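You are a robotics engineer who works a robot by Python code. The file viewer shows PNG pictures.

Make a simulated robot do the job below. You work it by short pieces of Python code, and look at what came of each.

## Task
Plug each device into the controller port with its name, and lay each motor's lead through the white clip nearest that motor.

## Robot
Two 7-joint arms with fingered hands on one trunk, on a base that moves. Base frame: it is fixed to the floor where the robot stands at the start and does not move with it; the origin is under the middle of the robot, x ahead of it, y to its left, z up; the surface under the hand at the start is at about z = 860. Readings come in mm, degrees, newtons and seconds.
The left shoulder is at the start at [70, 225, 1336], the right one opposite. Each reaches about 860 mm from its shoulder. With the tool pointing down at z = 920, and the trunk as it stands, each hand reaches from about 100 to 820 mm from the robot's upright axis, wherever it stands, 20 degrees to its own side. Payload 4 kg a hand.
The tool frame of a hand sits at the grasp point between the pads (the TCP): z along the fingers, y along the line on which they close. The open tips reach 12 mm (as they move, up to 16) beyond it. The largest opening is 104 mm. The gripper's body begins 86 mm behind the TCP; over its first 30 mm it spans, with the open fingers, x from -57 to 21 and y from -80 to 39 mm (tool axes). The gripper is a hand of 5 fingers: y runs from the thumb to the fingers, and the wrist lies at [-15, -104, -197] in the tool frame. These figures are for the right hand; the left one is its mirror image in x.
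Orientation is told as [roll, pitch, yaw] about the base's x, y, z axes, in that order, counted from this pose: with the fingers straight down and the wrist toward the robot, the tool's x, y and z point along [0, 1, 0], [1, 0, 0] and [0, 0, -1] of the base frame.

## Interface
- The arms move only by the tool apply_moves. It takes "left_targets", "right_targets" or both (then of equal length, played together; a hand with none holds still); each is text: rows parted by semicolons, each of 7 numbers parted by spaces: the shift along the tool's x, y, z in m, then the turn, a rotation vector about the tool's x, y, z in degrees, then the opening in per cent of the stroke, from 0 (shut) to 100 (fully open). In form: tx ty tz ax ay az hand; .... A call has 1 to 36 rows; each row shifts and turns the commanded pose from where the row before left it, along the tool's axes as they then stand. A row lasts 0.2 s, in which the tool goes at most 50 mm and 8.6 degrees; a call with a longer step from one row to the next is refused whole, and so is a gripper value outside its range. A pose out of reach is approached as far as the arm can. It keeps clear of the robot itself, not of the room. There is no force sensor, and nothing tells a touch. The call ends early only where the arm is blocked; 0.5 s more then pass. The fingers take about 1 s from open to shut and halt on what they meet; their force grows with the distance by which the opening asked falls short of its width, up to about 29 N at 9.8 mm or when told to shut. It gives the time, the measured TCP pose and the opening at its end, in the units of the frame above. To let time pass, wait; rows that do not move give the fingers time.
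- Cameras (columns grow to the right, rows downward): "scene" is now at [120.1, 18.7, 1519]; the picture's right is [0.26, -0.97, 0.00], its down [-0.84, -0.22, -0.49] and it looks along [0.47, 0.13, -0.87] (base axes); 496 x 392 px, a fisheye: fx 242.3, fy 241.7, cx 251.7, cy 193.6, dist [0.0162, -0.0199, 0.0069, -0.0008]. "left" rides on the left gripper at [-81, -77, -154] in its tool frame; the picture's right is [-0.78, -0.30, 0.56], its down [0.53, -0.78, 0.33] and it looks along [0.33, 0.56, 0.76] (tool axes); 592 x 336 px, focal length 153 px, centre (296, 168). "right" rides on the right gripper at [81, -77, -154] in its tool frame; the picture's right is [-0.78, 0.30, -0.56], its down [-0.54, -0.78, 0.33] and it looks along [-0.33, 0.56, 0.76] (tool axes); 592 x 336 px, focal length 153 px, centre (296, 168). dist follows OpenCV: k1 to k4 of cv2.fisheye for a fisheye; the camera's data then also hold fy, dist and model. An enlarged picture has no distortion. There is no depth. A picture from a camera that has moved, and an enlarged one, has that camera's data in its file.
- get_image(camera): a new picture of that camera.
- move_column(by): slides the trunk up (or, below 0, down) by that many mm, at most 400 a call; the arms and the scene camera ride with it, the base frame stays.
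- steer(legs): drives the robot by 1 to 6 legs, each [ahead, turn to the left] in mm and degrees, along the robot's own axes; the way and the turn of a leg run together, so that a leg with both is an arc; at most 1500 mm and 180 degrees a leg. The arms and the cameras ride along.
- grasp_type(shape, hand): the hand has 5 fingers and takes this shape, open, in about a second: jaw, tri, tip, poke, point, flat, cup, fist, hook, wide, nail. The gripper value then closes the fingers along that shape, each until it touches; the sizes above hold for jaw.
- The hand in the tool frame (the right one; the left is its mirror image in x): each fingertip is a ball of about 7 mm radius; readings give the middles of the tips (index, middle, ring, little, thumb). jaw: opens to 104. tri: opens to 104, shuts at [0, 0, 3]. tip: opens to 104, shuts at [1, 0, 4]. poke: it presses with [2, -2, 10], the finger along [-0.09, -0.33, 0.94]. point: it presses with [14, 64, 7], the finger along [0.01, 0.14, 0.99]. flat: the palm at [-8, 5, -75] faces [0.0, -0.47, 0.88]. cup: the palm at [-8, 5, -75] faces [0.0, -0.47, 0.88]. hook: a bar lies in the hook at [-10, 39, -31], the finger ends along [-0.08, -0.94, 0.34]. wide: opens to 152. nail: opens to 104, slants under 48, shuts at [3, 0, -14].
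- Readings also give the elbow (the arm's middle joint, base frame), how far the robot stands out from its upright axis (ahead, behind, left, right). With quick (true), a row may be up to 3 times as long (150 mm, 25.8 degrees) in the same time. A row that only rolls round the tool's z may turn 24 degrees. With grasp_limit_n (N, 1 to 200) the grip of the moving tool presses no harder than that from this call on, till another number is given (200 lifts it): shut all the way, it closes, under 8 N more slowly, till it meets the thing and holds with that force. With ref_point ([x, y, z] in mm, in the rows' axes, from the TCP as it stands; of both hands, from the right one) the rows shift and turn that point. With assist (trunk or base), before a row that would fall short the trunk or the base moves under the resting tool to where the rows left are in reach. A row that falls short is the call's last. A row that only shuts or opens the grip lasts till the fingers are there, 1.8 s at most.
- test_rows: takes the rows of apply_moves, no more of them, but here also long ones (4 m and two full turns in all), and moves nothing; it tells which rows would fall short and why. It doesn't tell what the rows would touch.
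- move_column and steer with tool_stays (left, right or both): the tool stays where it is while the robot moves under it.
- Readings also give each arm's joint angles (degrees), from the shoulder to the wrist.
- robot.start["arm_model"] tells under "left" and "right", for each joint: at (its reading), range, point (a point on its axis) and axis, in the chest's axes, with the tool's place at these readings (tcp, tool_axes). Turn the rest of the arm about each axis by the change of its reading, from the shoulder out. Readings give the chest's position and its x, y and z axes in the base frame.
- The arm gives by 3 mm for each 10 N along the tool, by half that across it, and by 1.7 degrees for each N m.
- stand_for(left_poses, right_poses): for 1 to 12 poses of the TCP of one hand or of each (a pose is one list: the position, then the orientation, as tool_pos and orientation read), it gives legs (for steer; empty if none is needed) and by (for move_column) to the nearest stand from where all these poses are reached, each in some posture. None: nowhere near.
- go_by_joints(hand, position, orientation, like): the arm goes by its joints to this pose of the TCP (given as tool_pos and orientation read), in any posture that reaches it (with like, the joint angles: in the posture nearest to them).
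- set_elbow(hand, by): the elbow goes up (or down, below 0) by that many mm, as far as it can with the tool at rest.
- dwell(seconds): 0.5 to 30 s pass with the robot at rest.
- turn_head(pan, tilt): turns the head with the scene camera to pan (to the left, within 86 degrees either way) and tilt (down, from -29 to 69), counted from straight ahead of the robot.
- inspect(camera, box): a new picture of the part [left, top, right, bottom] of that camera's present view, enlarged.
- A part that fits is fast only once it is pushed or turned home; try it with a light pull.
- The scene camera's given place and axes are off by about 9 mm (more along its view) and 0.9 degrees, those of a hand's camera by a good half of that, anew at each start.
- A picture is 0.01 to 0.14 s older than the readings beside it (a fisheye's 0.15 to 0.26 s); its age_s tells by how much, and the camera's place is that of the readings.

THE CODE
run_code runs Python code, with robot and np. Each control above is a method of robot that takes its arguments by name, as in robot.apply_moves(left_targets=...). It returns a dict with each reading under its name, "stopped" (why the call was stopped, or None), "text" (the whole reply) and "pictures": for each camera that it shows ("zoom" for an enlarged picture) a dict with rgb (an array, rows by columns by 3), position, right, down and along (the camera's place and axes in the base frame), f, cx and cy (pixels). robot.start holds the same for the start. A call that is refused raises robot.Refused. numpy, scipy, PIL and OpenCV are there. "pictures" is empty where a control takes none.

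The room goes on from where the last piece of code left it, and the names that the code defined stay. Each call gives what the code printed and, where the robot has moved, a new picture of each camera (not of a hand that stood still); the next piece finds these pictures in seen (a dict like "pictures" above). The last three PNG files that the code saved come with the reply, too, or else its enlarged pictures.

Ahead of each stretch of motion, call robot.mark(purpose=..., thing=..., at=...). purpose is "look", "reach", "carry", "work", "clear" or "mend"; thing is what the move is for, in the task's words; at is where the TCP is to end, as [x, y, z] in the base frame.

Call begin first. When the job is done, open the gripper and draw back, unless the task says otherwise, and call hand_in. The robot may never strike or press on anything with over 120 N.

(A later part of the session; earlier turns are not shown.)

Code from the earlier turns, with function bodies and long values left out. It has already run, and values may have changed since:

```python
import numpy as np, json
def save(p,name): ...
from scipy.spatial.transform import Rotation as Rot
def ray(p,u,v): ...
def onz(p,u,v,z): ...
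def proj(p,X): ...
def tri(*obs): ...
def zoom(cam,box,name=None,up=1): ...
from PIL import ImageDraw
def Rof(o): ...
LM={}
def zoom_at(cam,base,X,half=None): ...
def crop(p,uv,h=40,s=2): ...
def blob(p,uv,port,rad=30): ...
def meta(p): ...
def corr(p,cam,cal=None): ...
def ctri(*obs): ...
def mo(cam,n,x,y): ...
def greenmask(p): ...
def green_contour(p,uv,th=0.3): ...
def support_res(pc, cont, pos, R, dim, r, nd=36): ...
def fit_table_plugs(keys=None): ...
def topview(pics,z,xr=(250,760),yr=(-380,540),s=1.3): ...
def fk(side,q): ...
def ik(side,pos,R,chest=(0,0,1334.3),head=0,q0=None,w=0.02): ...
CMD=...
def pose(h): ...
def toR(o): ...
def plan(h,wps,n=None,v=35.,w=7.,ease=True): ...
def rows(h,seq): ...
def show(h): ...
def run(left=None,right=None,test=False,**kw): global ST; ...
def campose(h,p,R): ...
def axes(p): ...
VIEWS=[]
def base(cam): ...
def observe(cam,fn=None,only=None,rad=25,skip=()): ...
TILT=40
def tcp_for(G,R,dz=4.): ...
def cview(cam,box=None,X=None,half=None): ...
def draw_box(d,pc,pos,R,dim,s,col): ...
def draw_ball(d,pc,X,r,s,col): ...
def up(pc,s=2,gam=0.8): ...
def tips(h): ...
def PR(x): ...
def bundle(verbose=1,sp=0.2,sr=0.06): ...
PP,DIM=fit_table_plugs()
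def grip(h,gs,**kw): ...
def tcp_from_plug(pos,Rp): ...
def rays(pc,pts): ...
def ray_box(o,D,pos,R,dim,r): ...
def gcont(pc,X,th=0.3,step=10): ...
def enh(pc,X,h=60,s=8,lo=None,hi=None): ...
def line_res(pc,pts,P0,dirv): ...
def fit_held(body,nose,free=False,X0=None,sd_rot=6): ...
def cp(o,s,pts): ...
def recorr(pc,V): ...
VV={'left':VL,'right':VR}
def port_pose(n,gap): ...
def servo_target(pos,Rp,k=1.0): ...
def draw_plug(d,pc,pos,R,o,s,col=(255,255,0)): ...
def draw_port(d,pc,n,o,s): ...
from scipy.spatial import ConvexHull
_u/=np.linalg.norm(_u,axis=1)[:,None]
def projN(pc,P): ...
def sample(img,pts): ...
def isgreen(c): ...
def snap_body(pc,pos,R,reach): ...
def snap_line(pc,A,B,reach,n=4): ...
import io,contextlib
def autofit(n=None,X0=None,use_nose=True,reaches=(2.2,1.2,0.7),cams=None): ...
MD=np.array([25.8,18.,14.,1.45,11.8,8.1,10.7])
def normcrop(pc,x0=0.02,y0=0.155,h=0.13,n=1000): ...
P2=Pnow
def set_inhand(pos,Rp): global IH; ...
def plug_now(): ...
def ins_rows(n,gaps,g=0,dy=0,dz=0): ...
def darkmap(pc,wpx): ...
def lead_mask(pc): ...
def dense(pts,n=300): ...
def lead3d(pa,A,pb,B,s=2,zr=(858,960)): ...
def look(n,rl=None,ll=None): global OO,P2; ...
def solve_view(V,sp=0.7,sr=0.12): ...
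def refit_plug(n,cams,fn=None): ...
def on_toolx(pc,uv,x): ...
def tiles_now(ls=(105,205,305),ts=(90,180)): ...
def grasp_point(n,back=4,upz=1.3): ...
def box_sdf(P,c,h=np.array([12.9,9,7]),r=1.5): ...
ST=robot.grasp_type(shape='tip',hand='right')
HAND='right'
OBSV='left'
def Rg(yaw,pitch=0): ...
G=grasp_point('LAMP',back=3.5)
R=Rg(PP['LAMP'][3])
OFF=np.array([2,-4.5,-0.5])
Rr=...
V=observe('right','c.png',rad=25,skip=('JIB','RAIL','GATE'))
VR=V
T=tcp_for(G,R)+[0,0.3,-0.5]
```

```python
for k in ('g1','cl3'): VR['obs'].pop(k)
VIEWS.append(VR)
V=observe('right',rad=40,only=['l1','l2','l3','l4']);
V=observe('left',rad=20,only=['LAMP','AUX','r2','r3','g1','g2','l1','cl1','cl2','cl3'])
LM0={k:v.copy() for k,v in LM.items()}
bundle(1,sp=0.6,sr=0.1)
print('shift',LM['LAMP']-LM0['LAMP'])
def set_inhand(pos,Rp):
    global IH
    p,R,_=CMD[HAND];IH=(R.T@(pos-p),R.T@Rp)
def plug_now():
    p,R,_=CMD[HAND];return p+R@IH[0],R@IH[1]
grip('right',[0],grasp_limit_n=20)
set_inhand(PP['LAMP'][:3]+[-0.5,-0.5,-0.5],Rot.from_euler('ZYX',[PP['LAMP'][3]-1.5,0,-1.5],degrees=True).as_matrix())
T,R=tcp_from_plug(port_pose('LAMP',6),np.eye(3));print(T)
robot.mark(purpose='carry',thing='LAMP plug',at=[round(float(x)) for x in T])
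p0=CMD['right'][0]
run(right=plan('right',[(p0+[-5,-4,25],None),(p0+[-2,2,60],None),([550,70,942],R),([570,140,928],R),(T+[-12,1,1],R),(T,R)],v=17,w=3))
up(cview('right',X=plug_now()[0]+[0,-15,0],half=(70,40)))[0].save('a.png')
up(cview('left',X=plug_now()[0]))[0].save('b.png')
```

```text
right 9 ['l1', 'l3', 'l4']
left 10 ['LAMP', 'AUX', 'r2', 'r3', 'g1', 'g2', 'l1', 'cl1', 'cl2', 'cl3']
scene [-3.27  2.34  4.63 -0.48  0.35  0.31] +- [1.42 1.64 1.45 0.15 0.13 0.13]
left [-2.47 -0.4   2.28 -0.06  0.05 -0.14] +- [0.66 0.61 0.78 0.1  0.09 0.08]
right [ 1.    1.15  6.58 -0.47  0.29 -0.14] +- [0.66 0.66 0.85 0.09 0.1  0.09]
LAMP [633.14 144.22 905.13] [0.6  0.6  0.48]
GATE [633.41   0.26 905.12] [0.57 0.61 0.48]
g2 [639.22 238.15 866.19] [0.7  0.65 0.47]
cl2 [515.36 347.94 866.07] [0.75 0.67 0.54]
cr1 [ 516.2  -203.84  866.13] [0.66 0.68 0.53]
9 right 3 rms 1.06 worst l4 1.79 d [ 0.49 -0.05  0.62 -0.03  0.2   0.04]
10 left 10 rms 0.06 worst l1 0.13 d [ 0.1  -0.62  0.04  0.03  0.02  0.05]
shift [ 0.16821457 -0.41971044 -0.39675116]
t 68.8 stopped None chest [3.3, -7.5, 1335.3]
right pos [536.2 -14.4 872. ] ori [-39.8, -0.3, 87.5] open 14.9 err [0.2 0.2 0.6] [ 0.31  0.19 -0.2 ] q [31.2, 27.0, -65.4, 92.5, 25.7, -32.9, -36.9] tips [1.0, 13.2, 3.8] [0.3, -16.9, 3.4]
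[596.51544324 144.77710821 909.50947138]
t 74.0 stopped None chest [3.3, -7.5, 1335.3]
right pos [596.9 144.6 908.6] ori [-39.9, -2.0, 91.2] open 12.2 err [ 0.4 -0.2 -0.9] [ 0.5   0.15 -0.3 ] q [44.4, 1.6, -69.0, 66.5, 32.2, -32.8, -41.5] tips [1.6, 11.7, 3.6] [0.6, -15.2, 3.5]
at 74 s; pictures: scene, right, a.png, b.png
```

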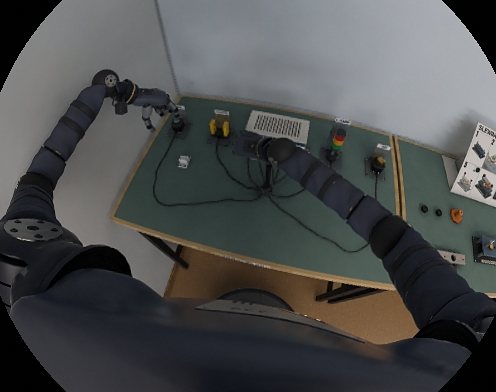

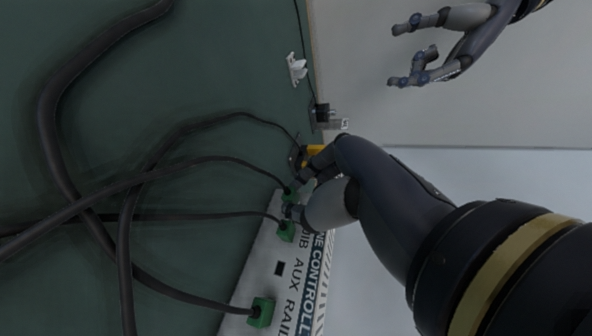

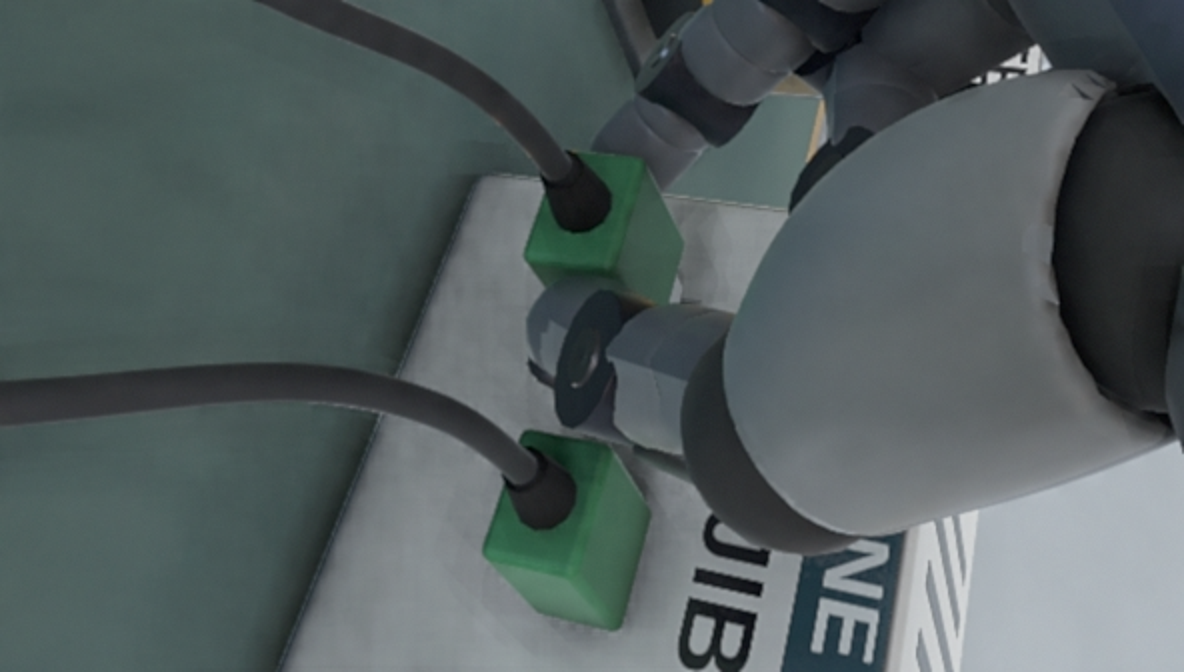

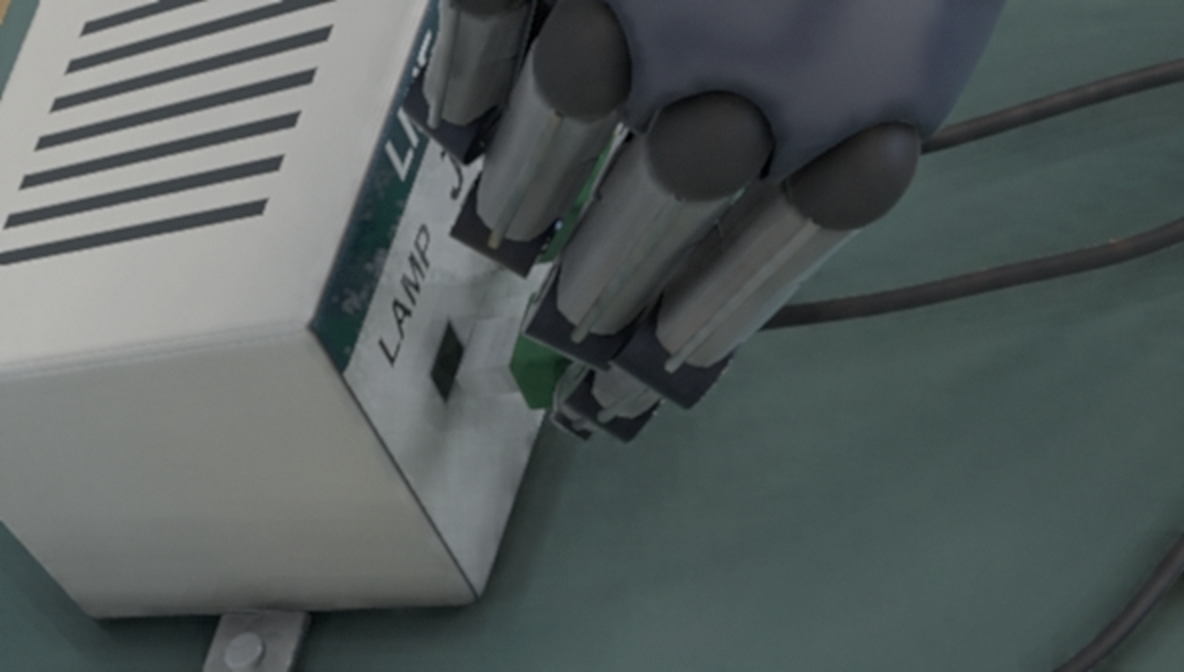

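```python
VIEWS.pop(9)
V=observe('right',rad=30,only=['AUX'])
bundle(1,sp=0.6,sr=0.1)
def look(n,ol,hl):
    global P2,OO
    X,Rp=plug_now();P2={};OO={}
    for c in (OBSV,HAND):
        pc=cview(c,X=X+[8,0,0])
        V=observe(c,rad=12 if c==OBSV else 25,only=ol if c==OBSV else hl)
        for it in range(3):
            e=solve_view(V)
            if e is None or e.max()<2.5 or len(e)<3: break
            k=list(V['obs'])[e.argmax()];print('  drop',k);V['obs'].pop(k)
        P2[c]=recorr(pc,V);VV[c]=V
def draw_plug(d,pc,pos,R,o,s,col=(255,255,0)):
    def L(a,b): d.line([*((proj(pc,pos+R@a)-o)*s),*((proj(pc,pos+R@b)-o)*s)],fill=col)
    w,h,l=MD[4]/2,MD[5]/2,MD[0]/2;k=np.sign((R.T@(pc['position']-pos))[1])
    for y,z in ((k*w,h),(k*w,-h),(-k*w,h)): L([l,y,z],[l+MD[6],y,z])
    L([l+MD[6],-w,h],[l+MD[6],w,h]);L([l+MD[6],k*w,h],[l+MD[6],k*w,-h])
    pts=projN(pc,pos+(np.sign(_u)*(MD[:3]/2-MD[3])+_u*MD[3])@R.T);hv=ConvexHull(pts).vertices
    d.line([tuple((pts[i]-o)*s) for i in list(hv)+[hv[0]]],fill=col)
def autofit(n=None,X0=None,use_nose=True,reaches=(2.2,1.2,0.7)):
    pos,R=plug_now() if X0 is None else X0;cams=list(P2);sgn=1 if OBSV=='left' else -1
    for reach in reaches:
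        body=[(P2[c],snap_body(P2[c],pos,R,reach)) for c in cams];nose=[]
        if use_nose and reach<2:
            for k in((sgn,1),(sgn,-1),(-sgn,1)):
                q=snap_line(P2[OBSV],pos+R@[15.5,k[0]*MD[4]/2,k[1]*MD[5]/2],pos+R@[22,k[0]*MD[4]/2,k[1]*MD[5]/2],reach,3)
                if len(q): nose.append((P2[OBSV],k,q))
        buf=io.StringIO()
        with contextlib.redirect_stdout(buf): pos,R,_=fit_held([b for b in body if len(b[1])],nose,False,(pos,R))
    print(buf.getvalue().split('\n')[0])
    if n: print('nose tip - port',(pos+R@[25,0,0]-LM[n]).round(2))
    for (c,fn,h,s,dx) in ((OBSV,'a.png',60,8,15),(HAND,'b.png',100,5,0)):
        pc=P2[c];im,o,s=enh(pc,pos+[dx,0,0],h,s);OO[c]=o;d=ImageDraw.Draw(im);draw_plug(d,pc,pos,R,o,s)
        if n: draw_port(d,pc,n,o,s)
        for b in [b[1] for b in body if b[0] is pc]+[b[2] for b in nose if b[0] is pc]:
            for q in b: x,y=(q-o)*s;d.ellipse([x-2,y-2,x+2,y+2],fill=(255,0,255))
        im.save(fn)
    return pos,R
OL=['r2','r3','g1','g2','cl1','cl2','cl3']
look('LAMP',OL+['LAMP'],['AUX']);pos,Rp=autofit('LAMP',reaches=(3.5,2,1.2,0.7))
pc=recorr(cview('right',X=LM['JIB']-[13,0,0]),VV['right']);im,o,s=enh(pc,LM['JIB']-[13,0,0],110,4);d=ImageDraw.Draw(im);draw_plug(d,pc,LM['JIB']-[12.8,0,0],np.eye(3),o,s);im.save('c.png')
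```

```text
right 10 ['AUX']
scene [-3.26  2.59  4.3  -0.47  0.35  0.29] +- [1.4  1.64 1.38 0.15 0.13 0.13]
left [-2.37 -0.41  2.08 -0.07  0.02 -0.15] +- [0.66 0.6  0.75 0.1  0.09 0.08]
right [ 1.35  1.21  6.34 -0.46  0.25 -0.17] +- [0.68 0.67 0.79 0.09 0.1  0.09]
LAMP [633.16 144.31 905.12] [0.61 0.6  0.48]
GATE [633.5    0.29 905.11] [0.58 0.62 0.48]
g2 [639.19 238.29 866.16] [0.71 0.65 0.48]
cl2 [515.21 348.05 866.04] [0.75 0.65 0.54]
cr1 [ 516.31 -203.98  866.09] [0.67 0.69 0.53]
9 left 10 rms 0.06 worst l1 0.14 d [ 0.12 -0.58 -0.    0.02  0.02  0.05]
10 right 1 rms 0.04 worst AUX 0.04 d [ 1.2   0.08  0.03 -0.    0.07 -0.05]
left 11 ['LAMP', 'r2', 'r3', 'g1', 'g2', 'cl1', 'cl2', 'cl3']
  d [-0.12 -0.2  -0.14  0.08  0.03  0.02] res [0.5 0.2 0.  0.5 0.4 0.1 0.1 0.4]
right 11 ['AUX']
  d [ 1.21  0.08  0.03 -0.    0.07 -0.05] res [0.2]
pos [603.08 143.19 904.29] ypr [ 1.  -0.5 -1.1] nose tip [628.07 143.63 904.51] sd [0.05 0.03 0.03 0.31 0.15 0.2 ] dims [25.8  18.   14.    1.45 11.8   8.1  10.7 ]
nose tip - port [-5.08 -0.69 -0.61]
at 74 s; pictures: a.png, b.png, c.png
```

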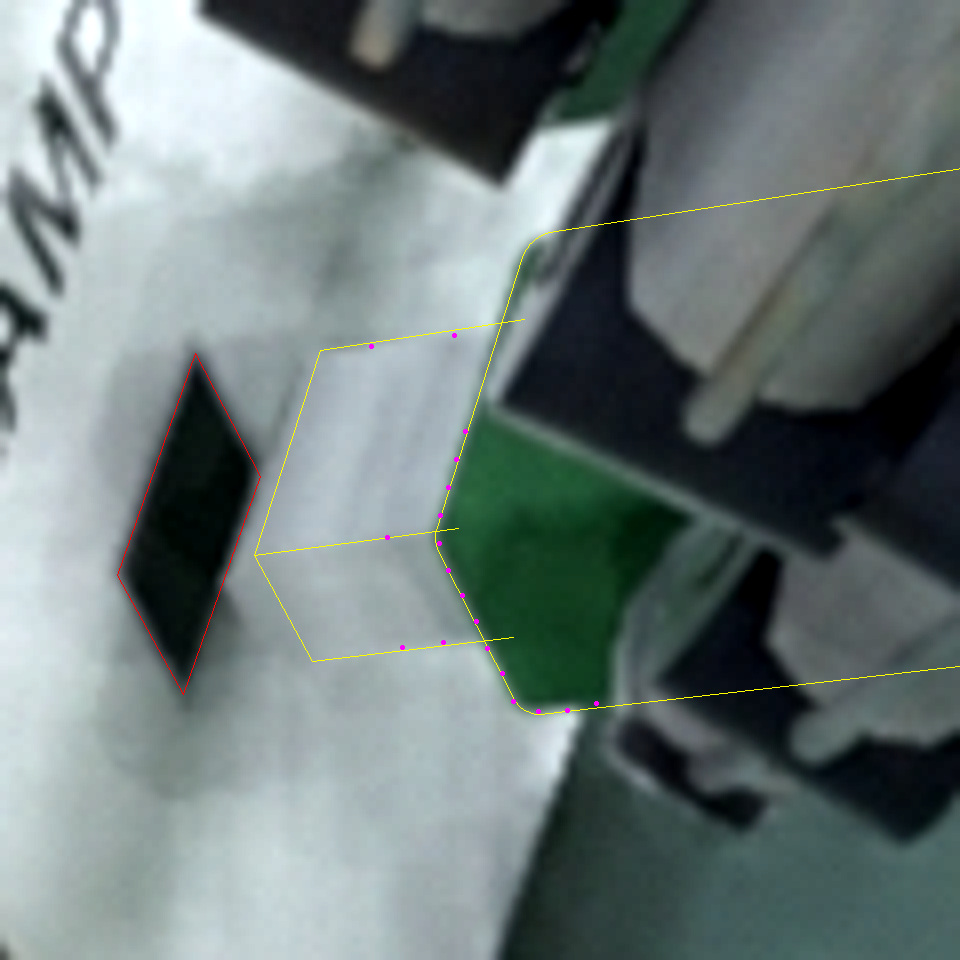

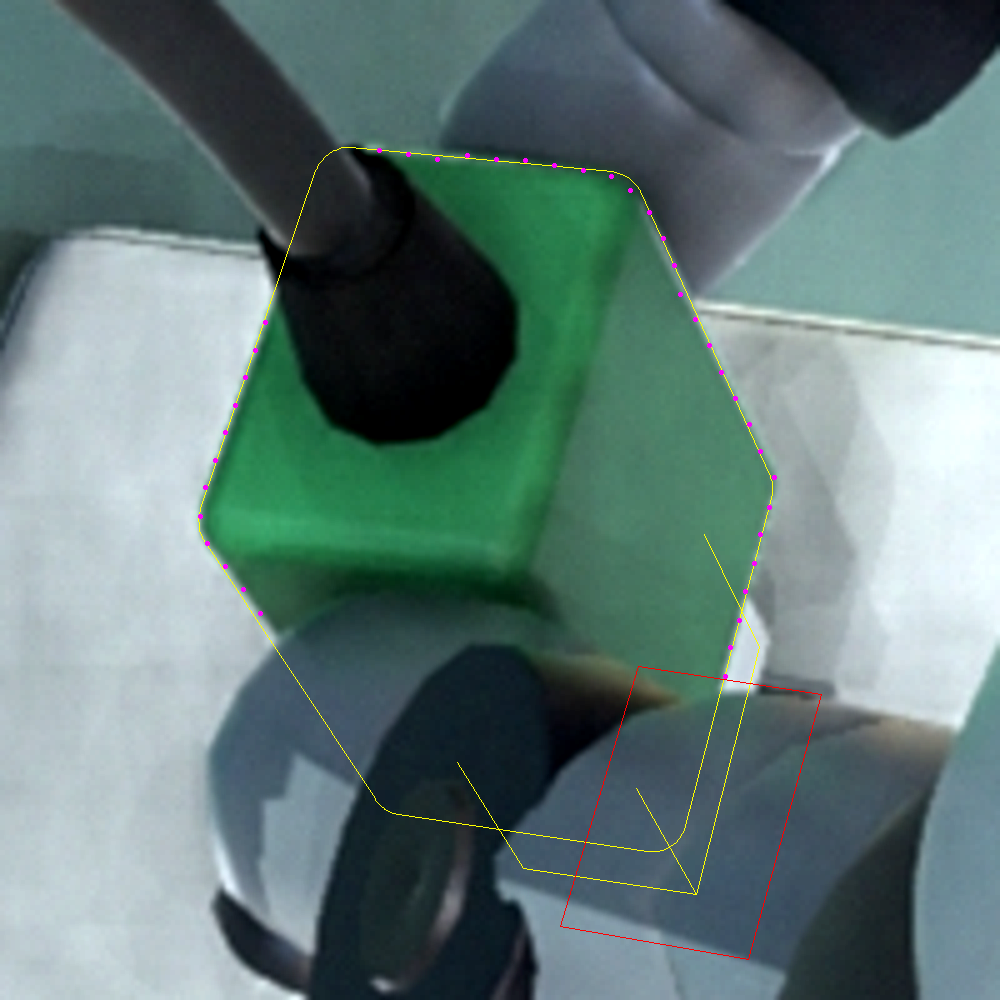

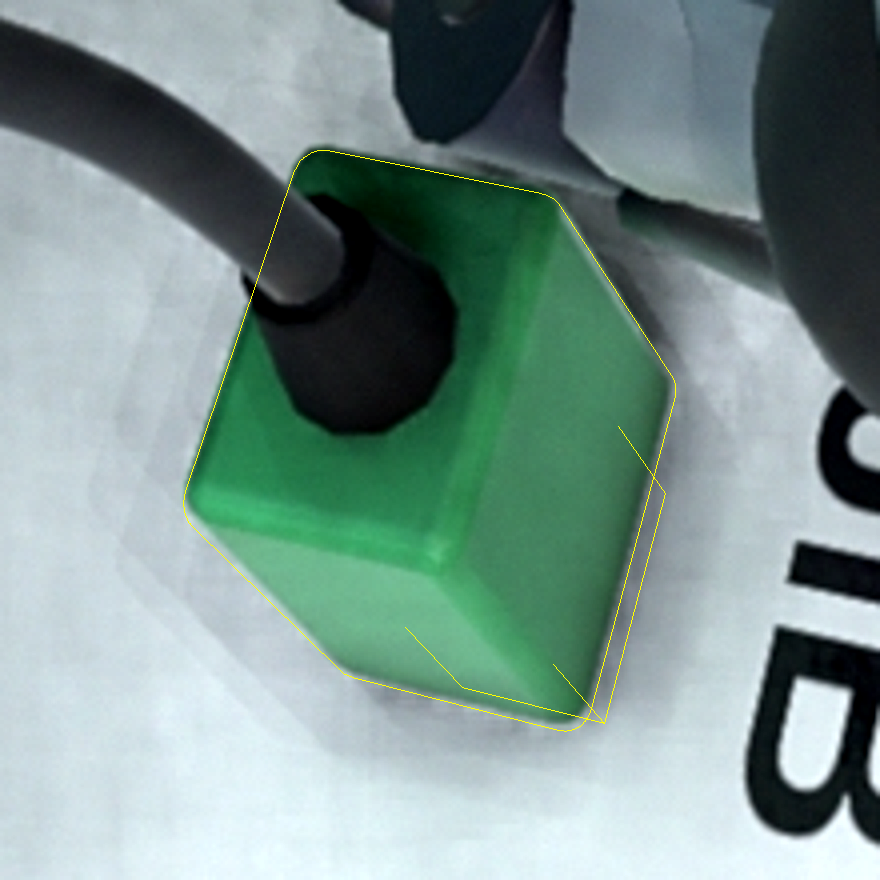

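```python
Rq=Rot.from_euler('ZYX',[-0.5,-0.3,-0.2],degrees=True).as_matrix()
set_inhand(pos+Rp@[25,0,0]-Rq@[25,0,0],Rq)
robot.mark(purpose='work',thing='LAMP plug',at=[614,145,910])
run(right=ins_rows('LAMP',[4,2.5,1,-0.5,-2,-4,-6.5,-9]))
look('LAMP',OL,['AUX']);pos,Rp=autofit('LAMP',(plug_now()[0]-[3.5,0,0],np.eye(3)),use_nose=False,reaches=(3.5,2,1.2,0.7))
up(cview('right',X=pos+[0,-15,0],half=(70,40)))[0].save('c.png')
```

```text
t 76.1 stopped None chest [3.9, -6.6, 1336.5]
right pos [607.8 146.2 911. ] ori [-39.6, -2.2, 92.1] open 12.3 err [-2.8  1.   0.7] [0.48 0.16 0.11] q [46.7, 1.0, -70.2, 63.0, 37.8, -30.9, -45.3] tips [0.9, 10.5, 4.9] [0.8, -15.9, 2.6]
left 11 ['r2', 'r3', 'g1', 'g2', 'cl1', 'cl2', 'cl3']
  d [ 0.04 -0.33 -0.14  0.06  0.02  0.03] res [0.4 0.2 0.5 0.1 0.1 0.1 0.2]
right 11 ['AUX']
  d [ 0.35 -0.28  0.23  0.03  0.03 -0.01] res [0.1]
pos [613.77 143.96 904.89] ypr [-0.9 -0.3 -0.7] nose tip [638.77 143.55 905.03] sd [0.06 0.04 0.03 0.39 0.19 0.29] dims [25.8  18.   14.    1.45 11.8   8.1  10.7 ]
nose tip - port [ 5.61 -0.76 -0.09]
at 76 s; pictures: scene, right, a.png, b.png, c.png
```

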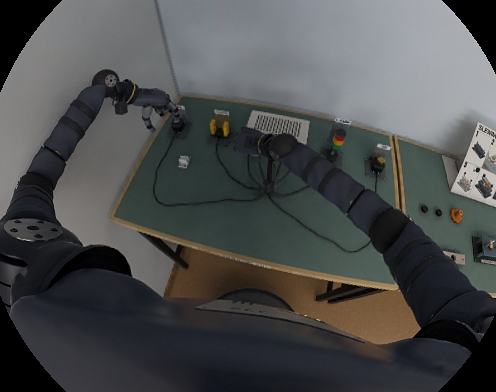

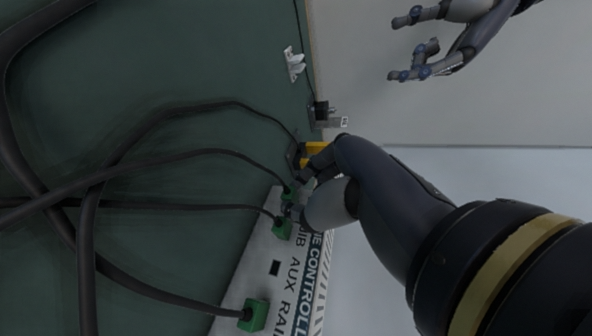

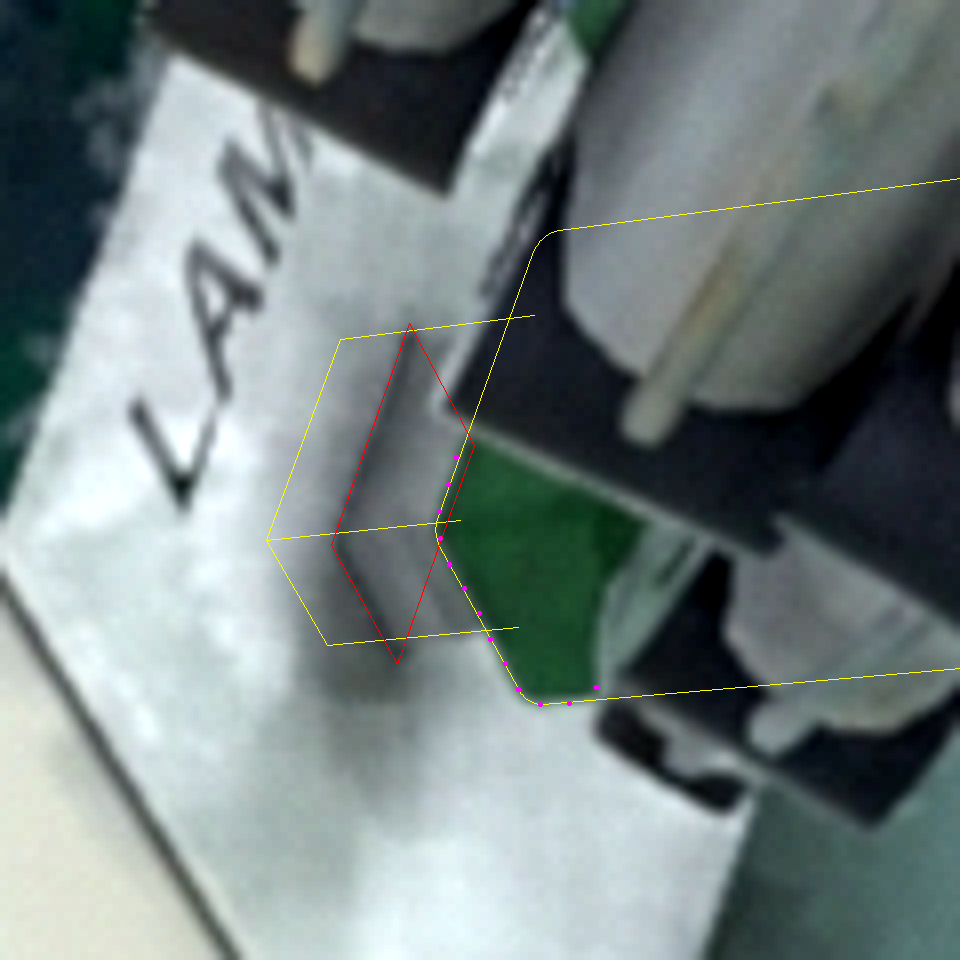

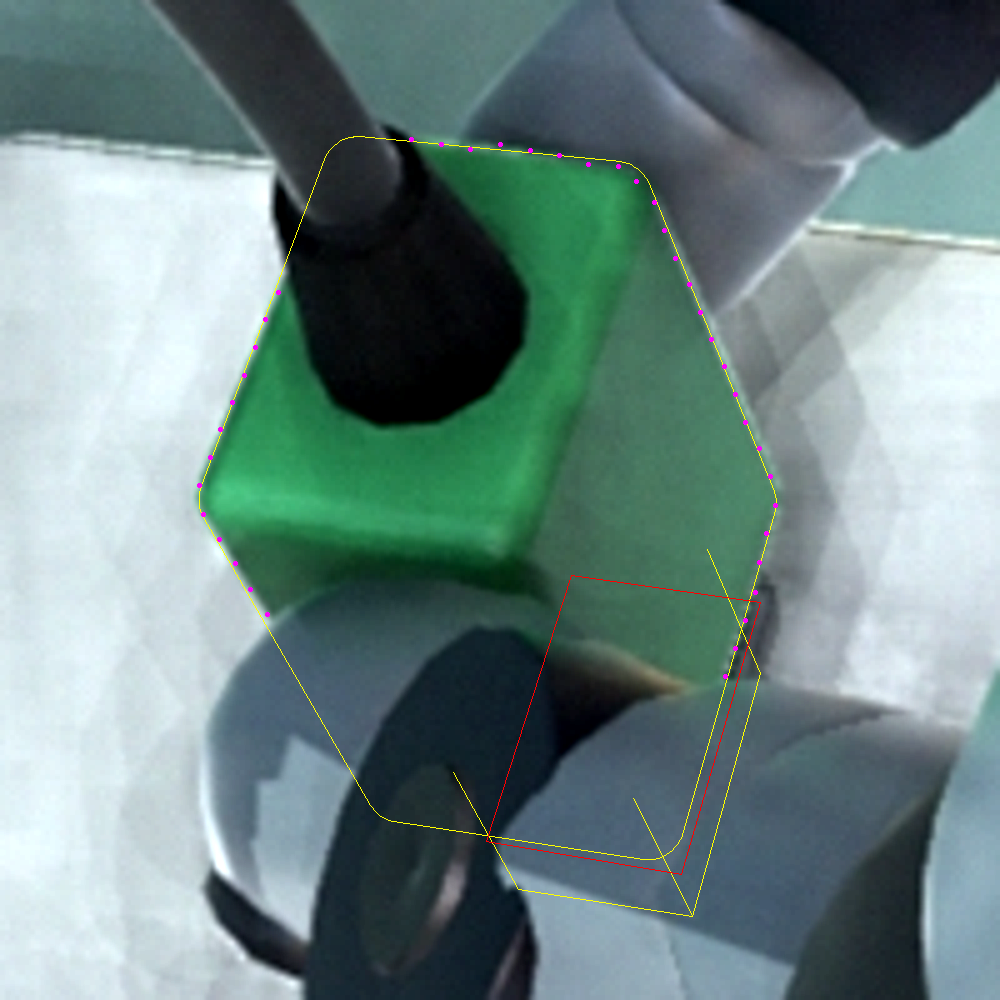

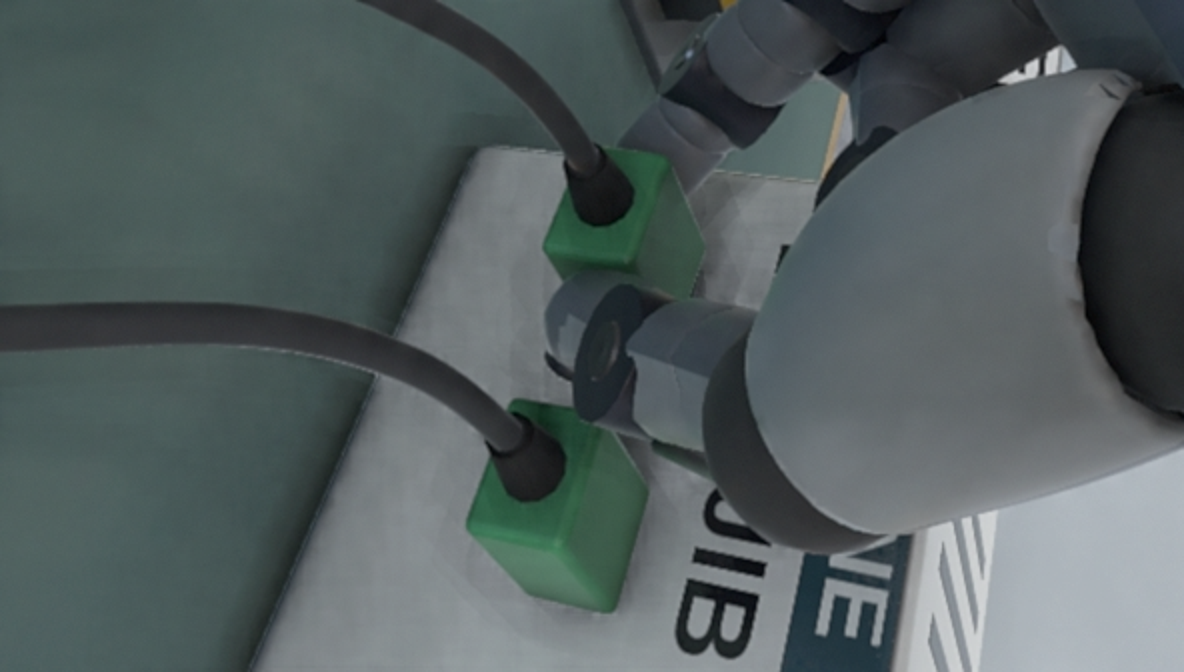

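```python
p,R=pose('right');pc=P2['right'];NB=LM['JIB']-[12.8,0,0]
v=recorr(cview('right',X=NB+[-14,12,8],half=(30,18)),VV['right']);up(v,2,0.6)[0].save('a.png')
print(pos,[ (t-pos).round(1) for t in tips('right')])
for xx in (8,9.5,11):
    o,d=ray(pc,*(OO['right']+np.array([412,870])/5));ol=R.T@(o-p);dl=R.T@d;q=ol+dl*(xx-ol[0])/dl[0]
    th=np.linspace(0,2*np.pi,90);P=np.array([[q+[-s,8*np.cos(t),8*np.sin(t)] for t in th] for s in np.arange(0,18,1.)]).reshape(-1,3)@R.T+p
    print(xx,q.round(1),(p+R@q-NB).round(1),'gap now',box_sdf(P,NB).min().round(1),'home',box_sdf(P+[6.5,0,0],NB).min().round(1),
      'home, rolled',box_sdf((P-pos)@Rot.from_euler('ZYX',[0,0,-4],degrees=True).as_matrix().T+pos+[6.5,0,0],NB).min().round(1))
    if xx==9.5:
        im,dr=up(v,2,0.6);uv=projN(v,P[:90])*2;dr.line([tuple(a) for a in uv],fill=(255,0,0));im.save('a.png')
```

```text
[613.76890654 143.95802703 904.8914077 ] [array([-3.9, 13. ,  2.2]), array([-36.8,  -2.3,  56.6]), array([-28.1,  -5. ,  71.7]), array([-23. ,  -7.5,  84.5]), array([ -4.4, -13.5,   3. ])]
8 [  8.  -25.5 -12.2] [-25.6  11.7   9.2] gap now 3.1 home -0.6 home, rolled 0.9
9.5 [  9.5 -26.6 -15.2] [-28.6  10.5  10.5] gap now 5.6 home 1.6 home, rolled 3.1
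11 [ 11.  -27.7 -18.2] [-31.6   9.2  11.8] gap now 8.3 home 4.2 home, rolled 5.8
at 76 s; pictures: a.png
```

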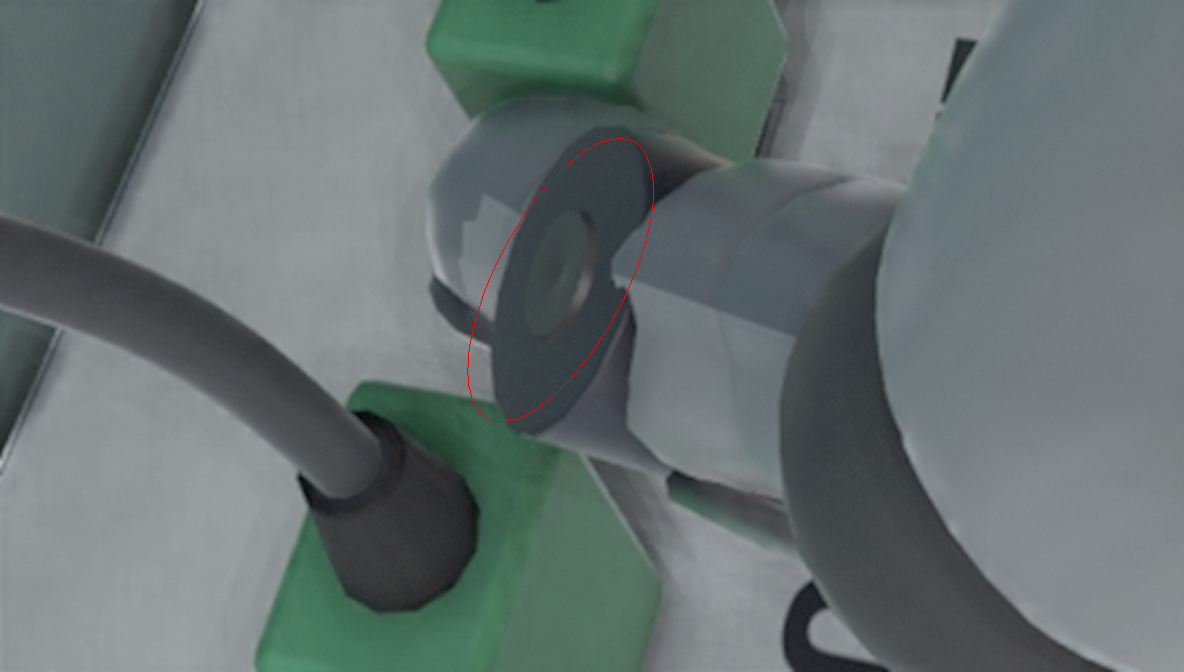

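```python
def ins2(n,gaps,fr,yaw,roll,dy=0,dz=0):
    return [(*tcp_from_plug(port_pose(n,x)+[0,dy*f,dz*f],Rot.from_euler('ZYX',[yaw*f,0,roll*f],degrees=True).as_matrix()),0) for x,f in zip(gaps,fr)]
run(right=ins2('LAMP',[-11,-13.5,-16,-18,-20,-21.5,-23],[0.2,0.4,0.6,0.8,1,1,1],3.2,-2.3,dy=-0.2))
look('LAMP',OL,['AUX']);pos,Rp=autofit('LAMP',(LM['LAMP']-[14.5,0,0],np.eye(3)),use_nose=False,reaches=(3.5,2,1.2,0.7))
v=recorr(cview('right',X=NB+[-14,12,8],half=(36,21)),VV['right']);up(v,2,0.6)[0].save('c.png')
```

```text
t 77.8 stopped None chest [0.8, -8.0, 1336.4]
right pos [617.  145.8 911.9] ori [-39.2, 0.2, 95.4] open 12.2 err [-7.6  1.   1.7] [0.34 0.5  0.2 ] q [50.5, -0.2, -73.0, 58.4, 47.3, -30.7, -53.1] tips [2.4, 10.9, 4.7] [2.6, -16.0, 3.4]
left 11 ['r2', 'r3', 'g1', 'g2', 'cl1', 'cl2', 'cl3']
  d [-0.93  0.59 -0.17  0.   -0.1   0.03] res [0.4 0.4 0.3 0.6 0.3 0.2 0.4]
right 11 ['AUX']
  d [ 0.99 -1.04  0.75  0.1   0.07 -0.02] res [0.3]
pos [620.02 144.59 904.95] ypr [-0.2 -0.4  0.4] nose tip [645.02 144.5  905.14] sd [0.06 0.04 0.04 0.44 0.24 0.3 ] dims [25.8  18.   14.    1.45 11.8   8.1  10.7 ]
nose tip - port [11.86  0.19  0.03]
at 78 s; pictures: scene, right, a.png, b.png, c.png
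```

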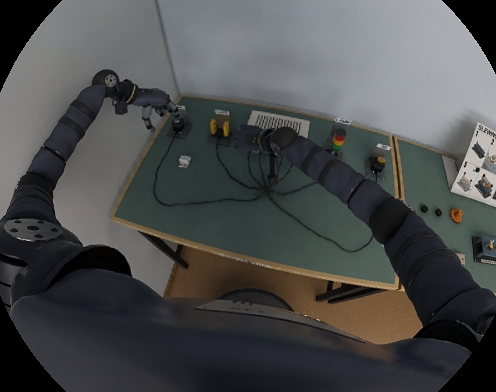

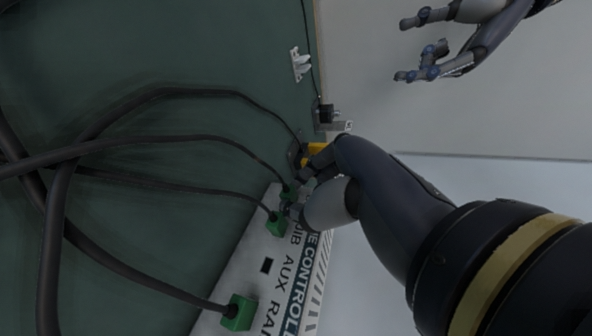

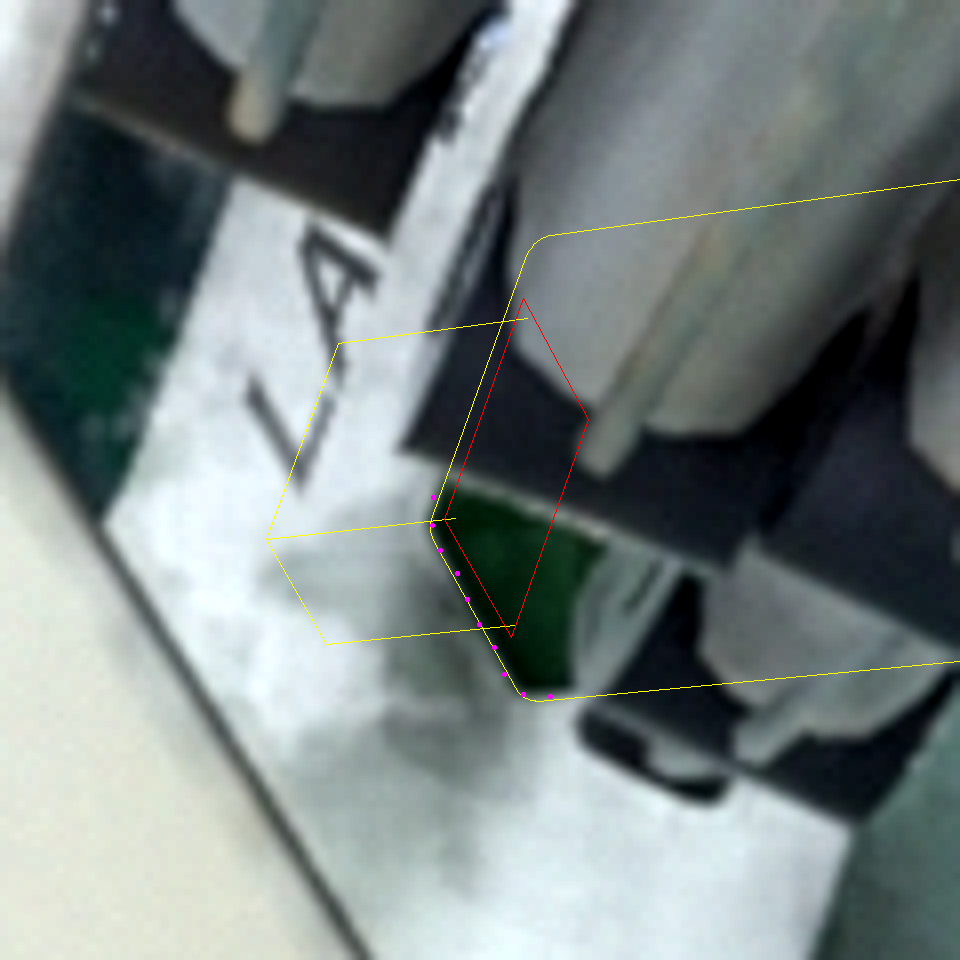

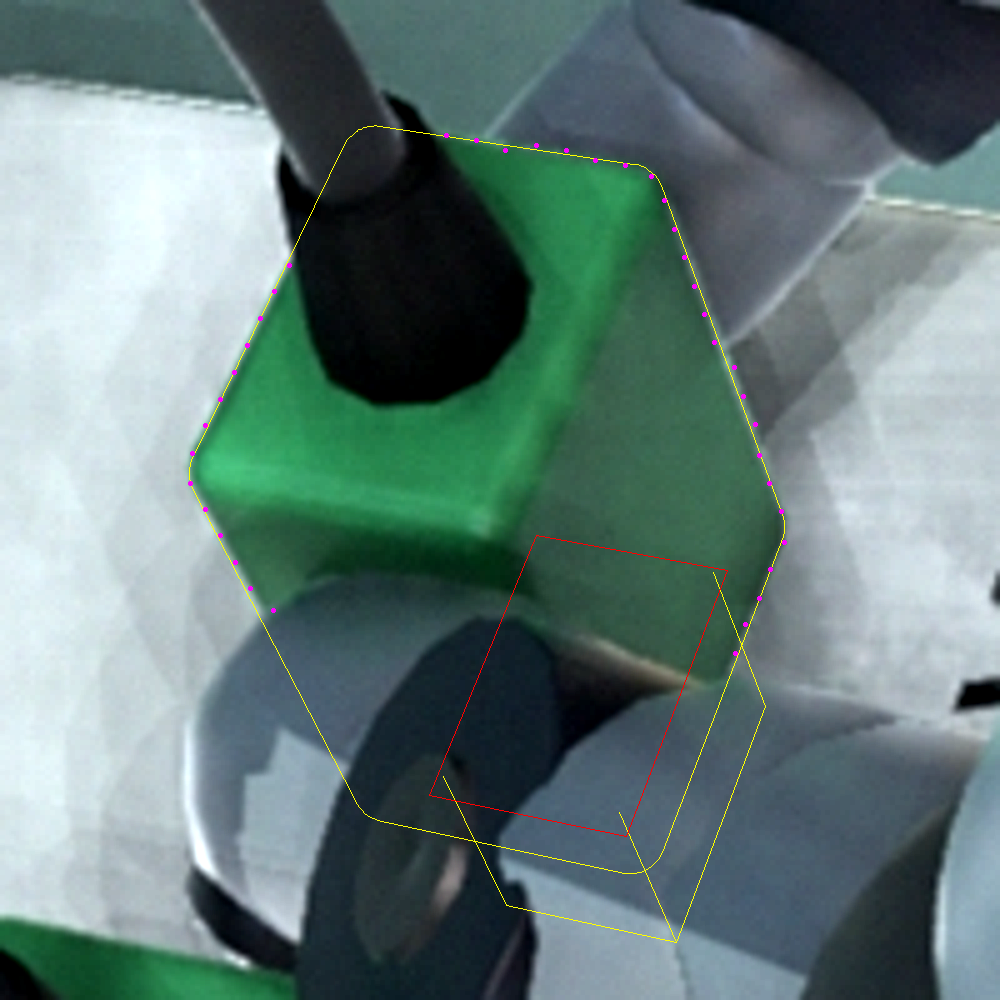

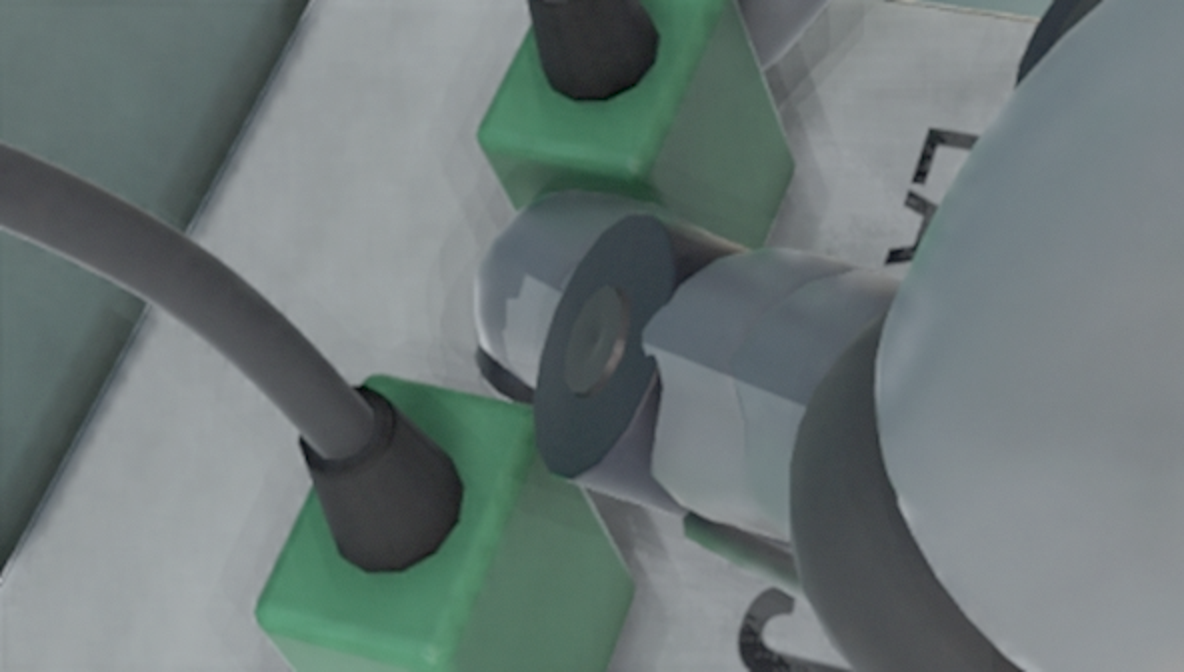

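```python
run(right=ins2('LAMP',[-19,-15,-12.3,-10.6],[0.95,0.85,0.8,0.8],3.2,-2.3,dy=-0.2))
look('LAMP',OL,['AUX']);pos,Rp=autofit('LAMP',(LM['LAMP']-[13.5,0,0],np.eye(3)),use_nose=False,reaches=(3,2,1.2,0.7))
topview(tiles_now(),863).save('c.png')
```

```text
t 78.9 stopped None chest [1.3, -6.5, 1336.7]
right pos [613.8 145.5 910.3] ori [-40.0, 0.0, 94.5] open 11.7 err [1.6 0.6 0. ] [ 0.15 -0.31 -0.05] q [49.1, 0.7, -72.2, 60.7, 43.3, -30.7, -50.3] tips [0.5, 10.5, 3.7] [-1.0, -15.7, 3.2]
left 11 ['r2', 'r3', 'g1', 'g2', 'cl1', 'cl2', 'cl3']
  d [-0.97  0.54 -0.11 -0.   -0.09  0.04] res [0.5 0.4 0.4 0.5 0.2 0.3 0.4]
right 11 ['AUX']
  d [ 0.35 -1.1   0.63  0.1   0.03 -0.01] res [0.3]
pos [619.76 143.48 905.1 ] ypr [ 2.6  0.5 -2.1] nose tip [644.74 144.61 904.88] sd [0.06 0.04 0.03 0.39 0.23 0.31] dims [25.8  18.   14.    1.45 11.8   8.1  10.7 ]
nose tip - port [11.58  0.3  -0.23]
at 79 s; pictures: scene, right, a.png, b.png, c.png
```

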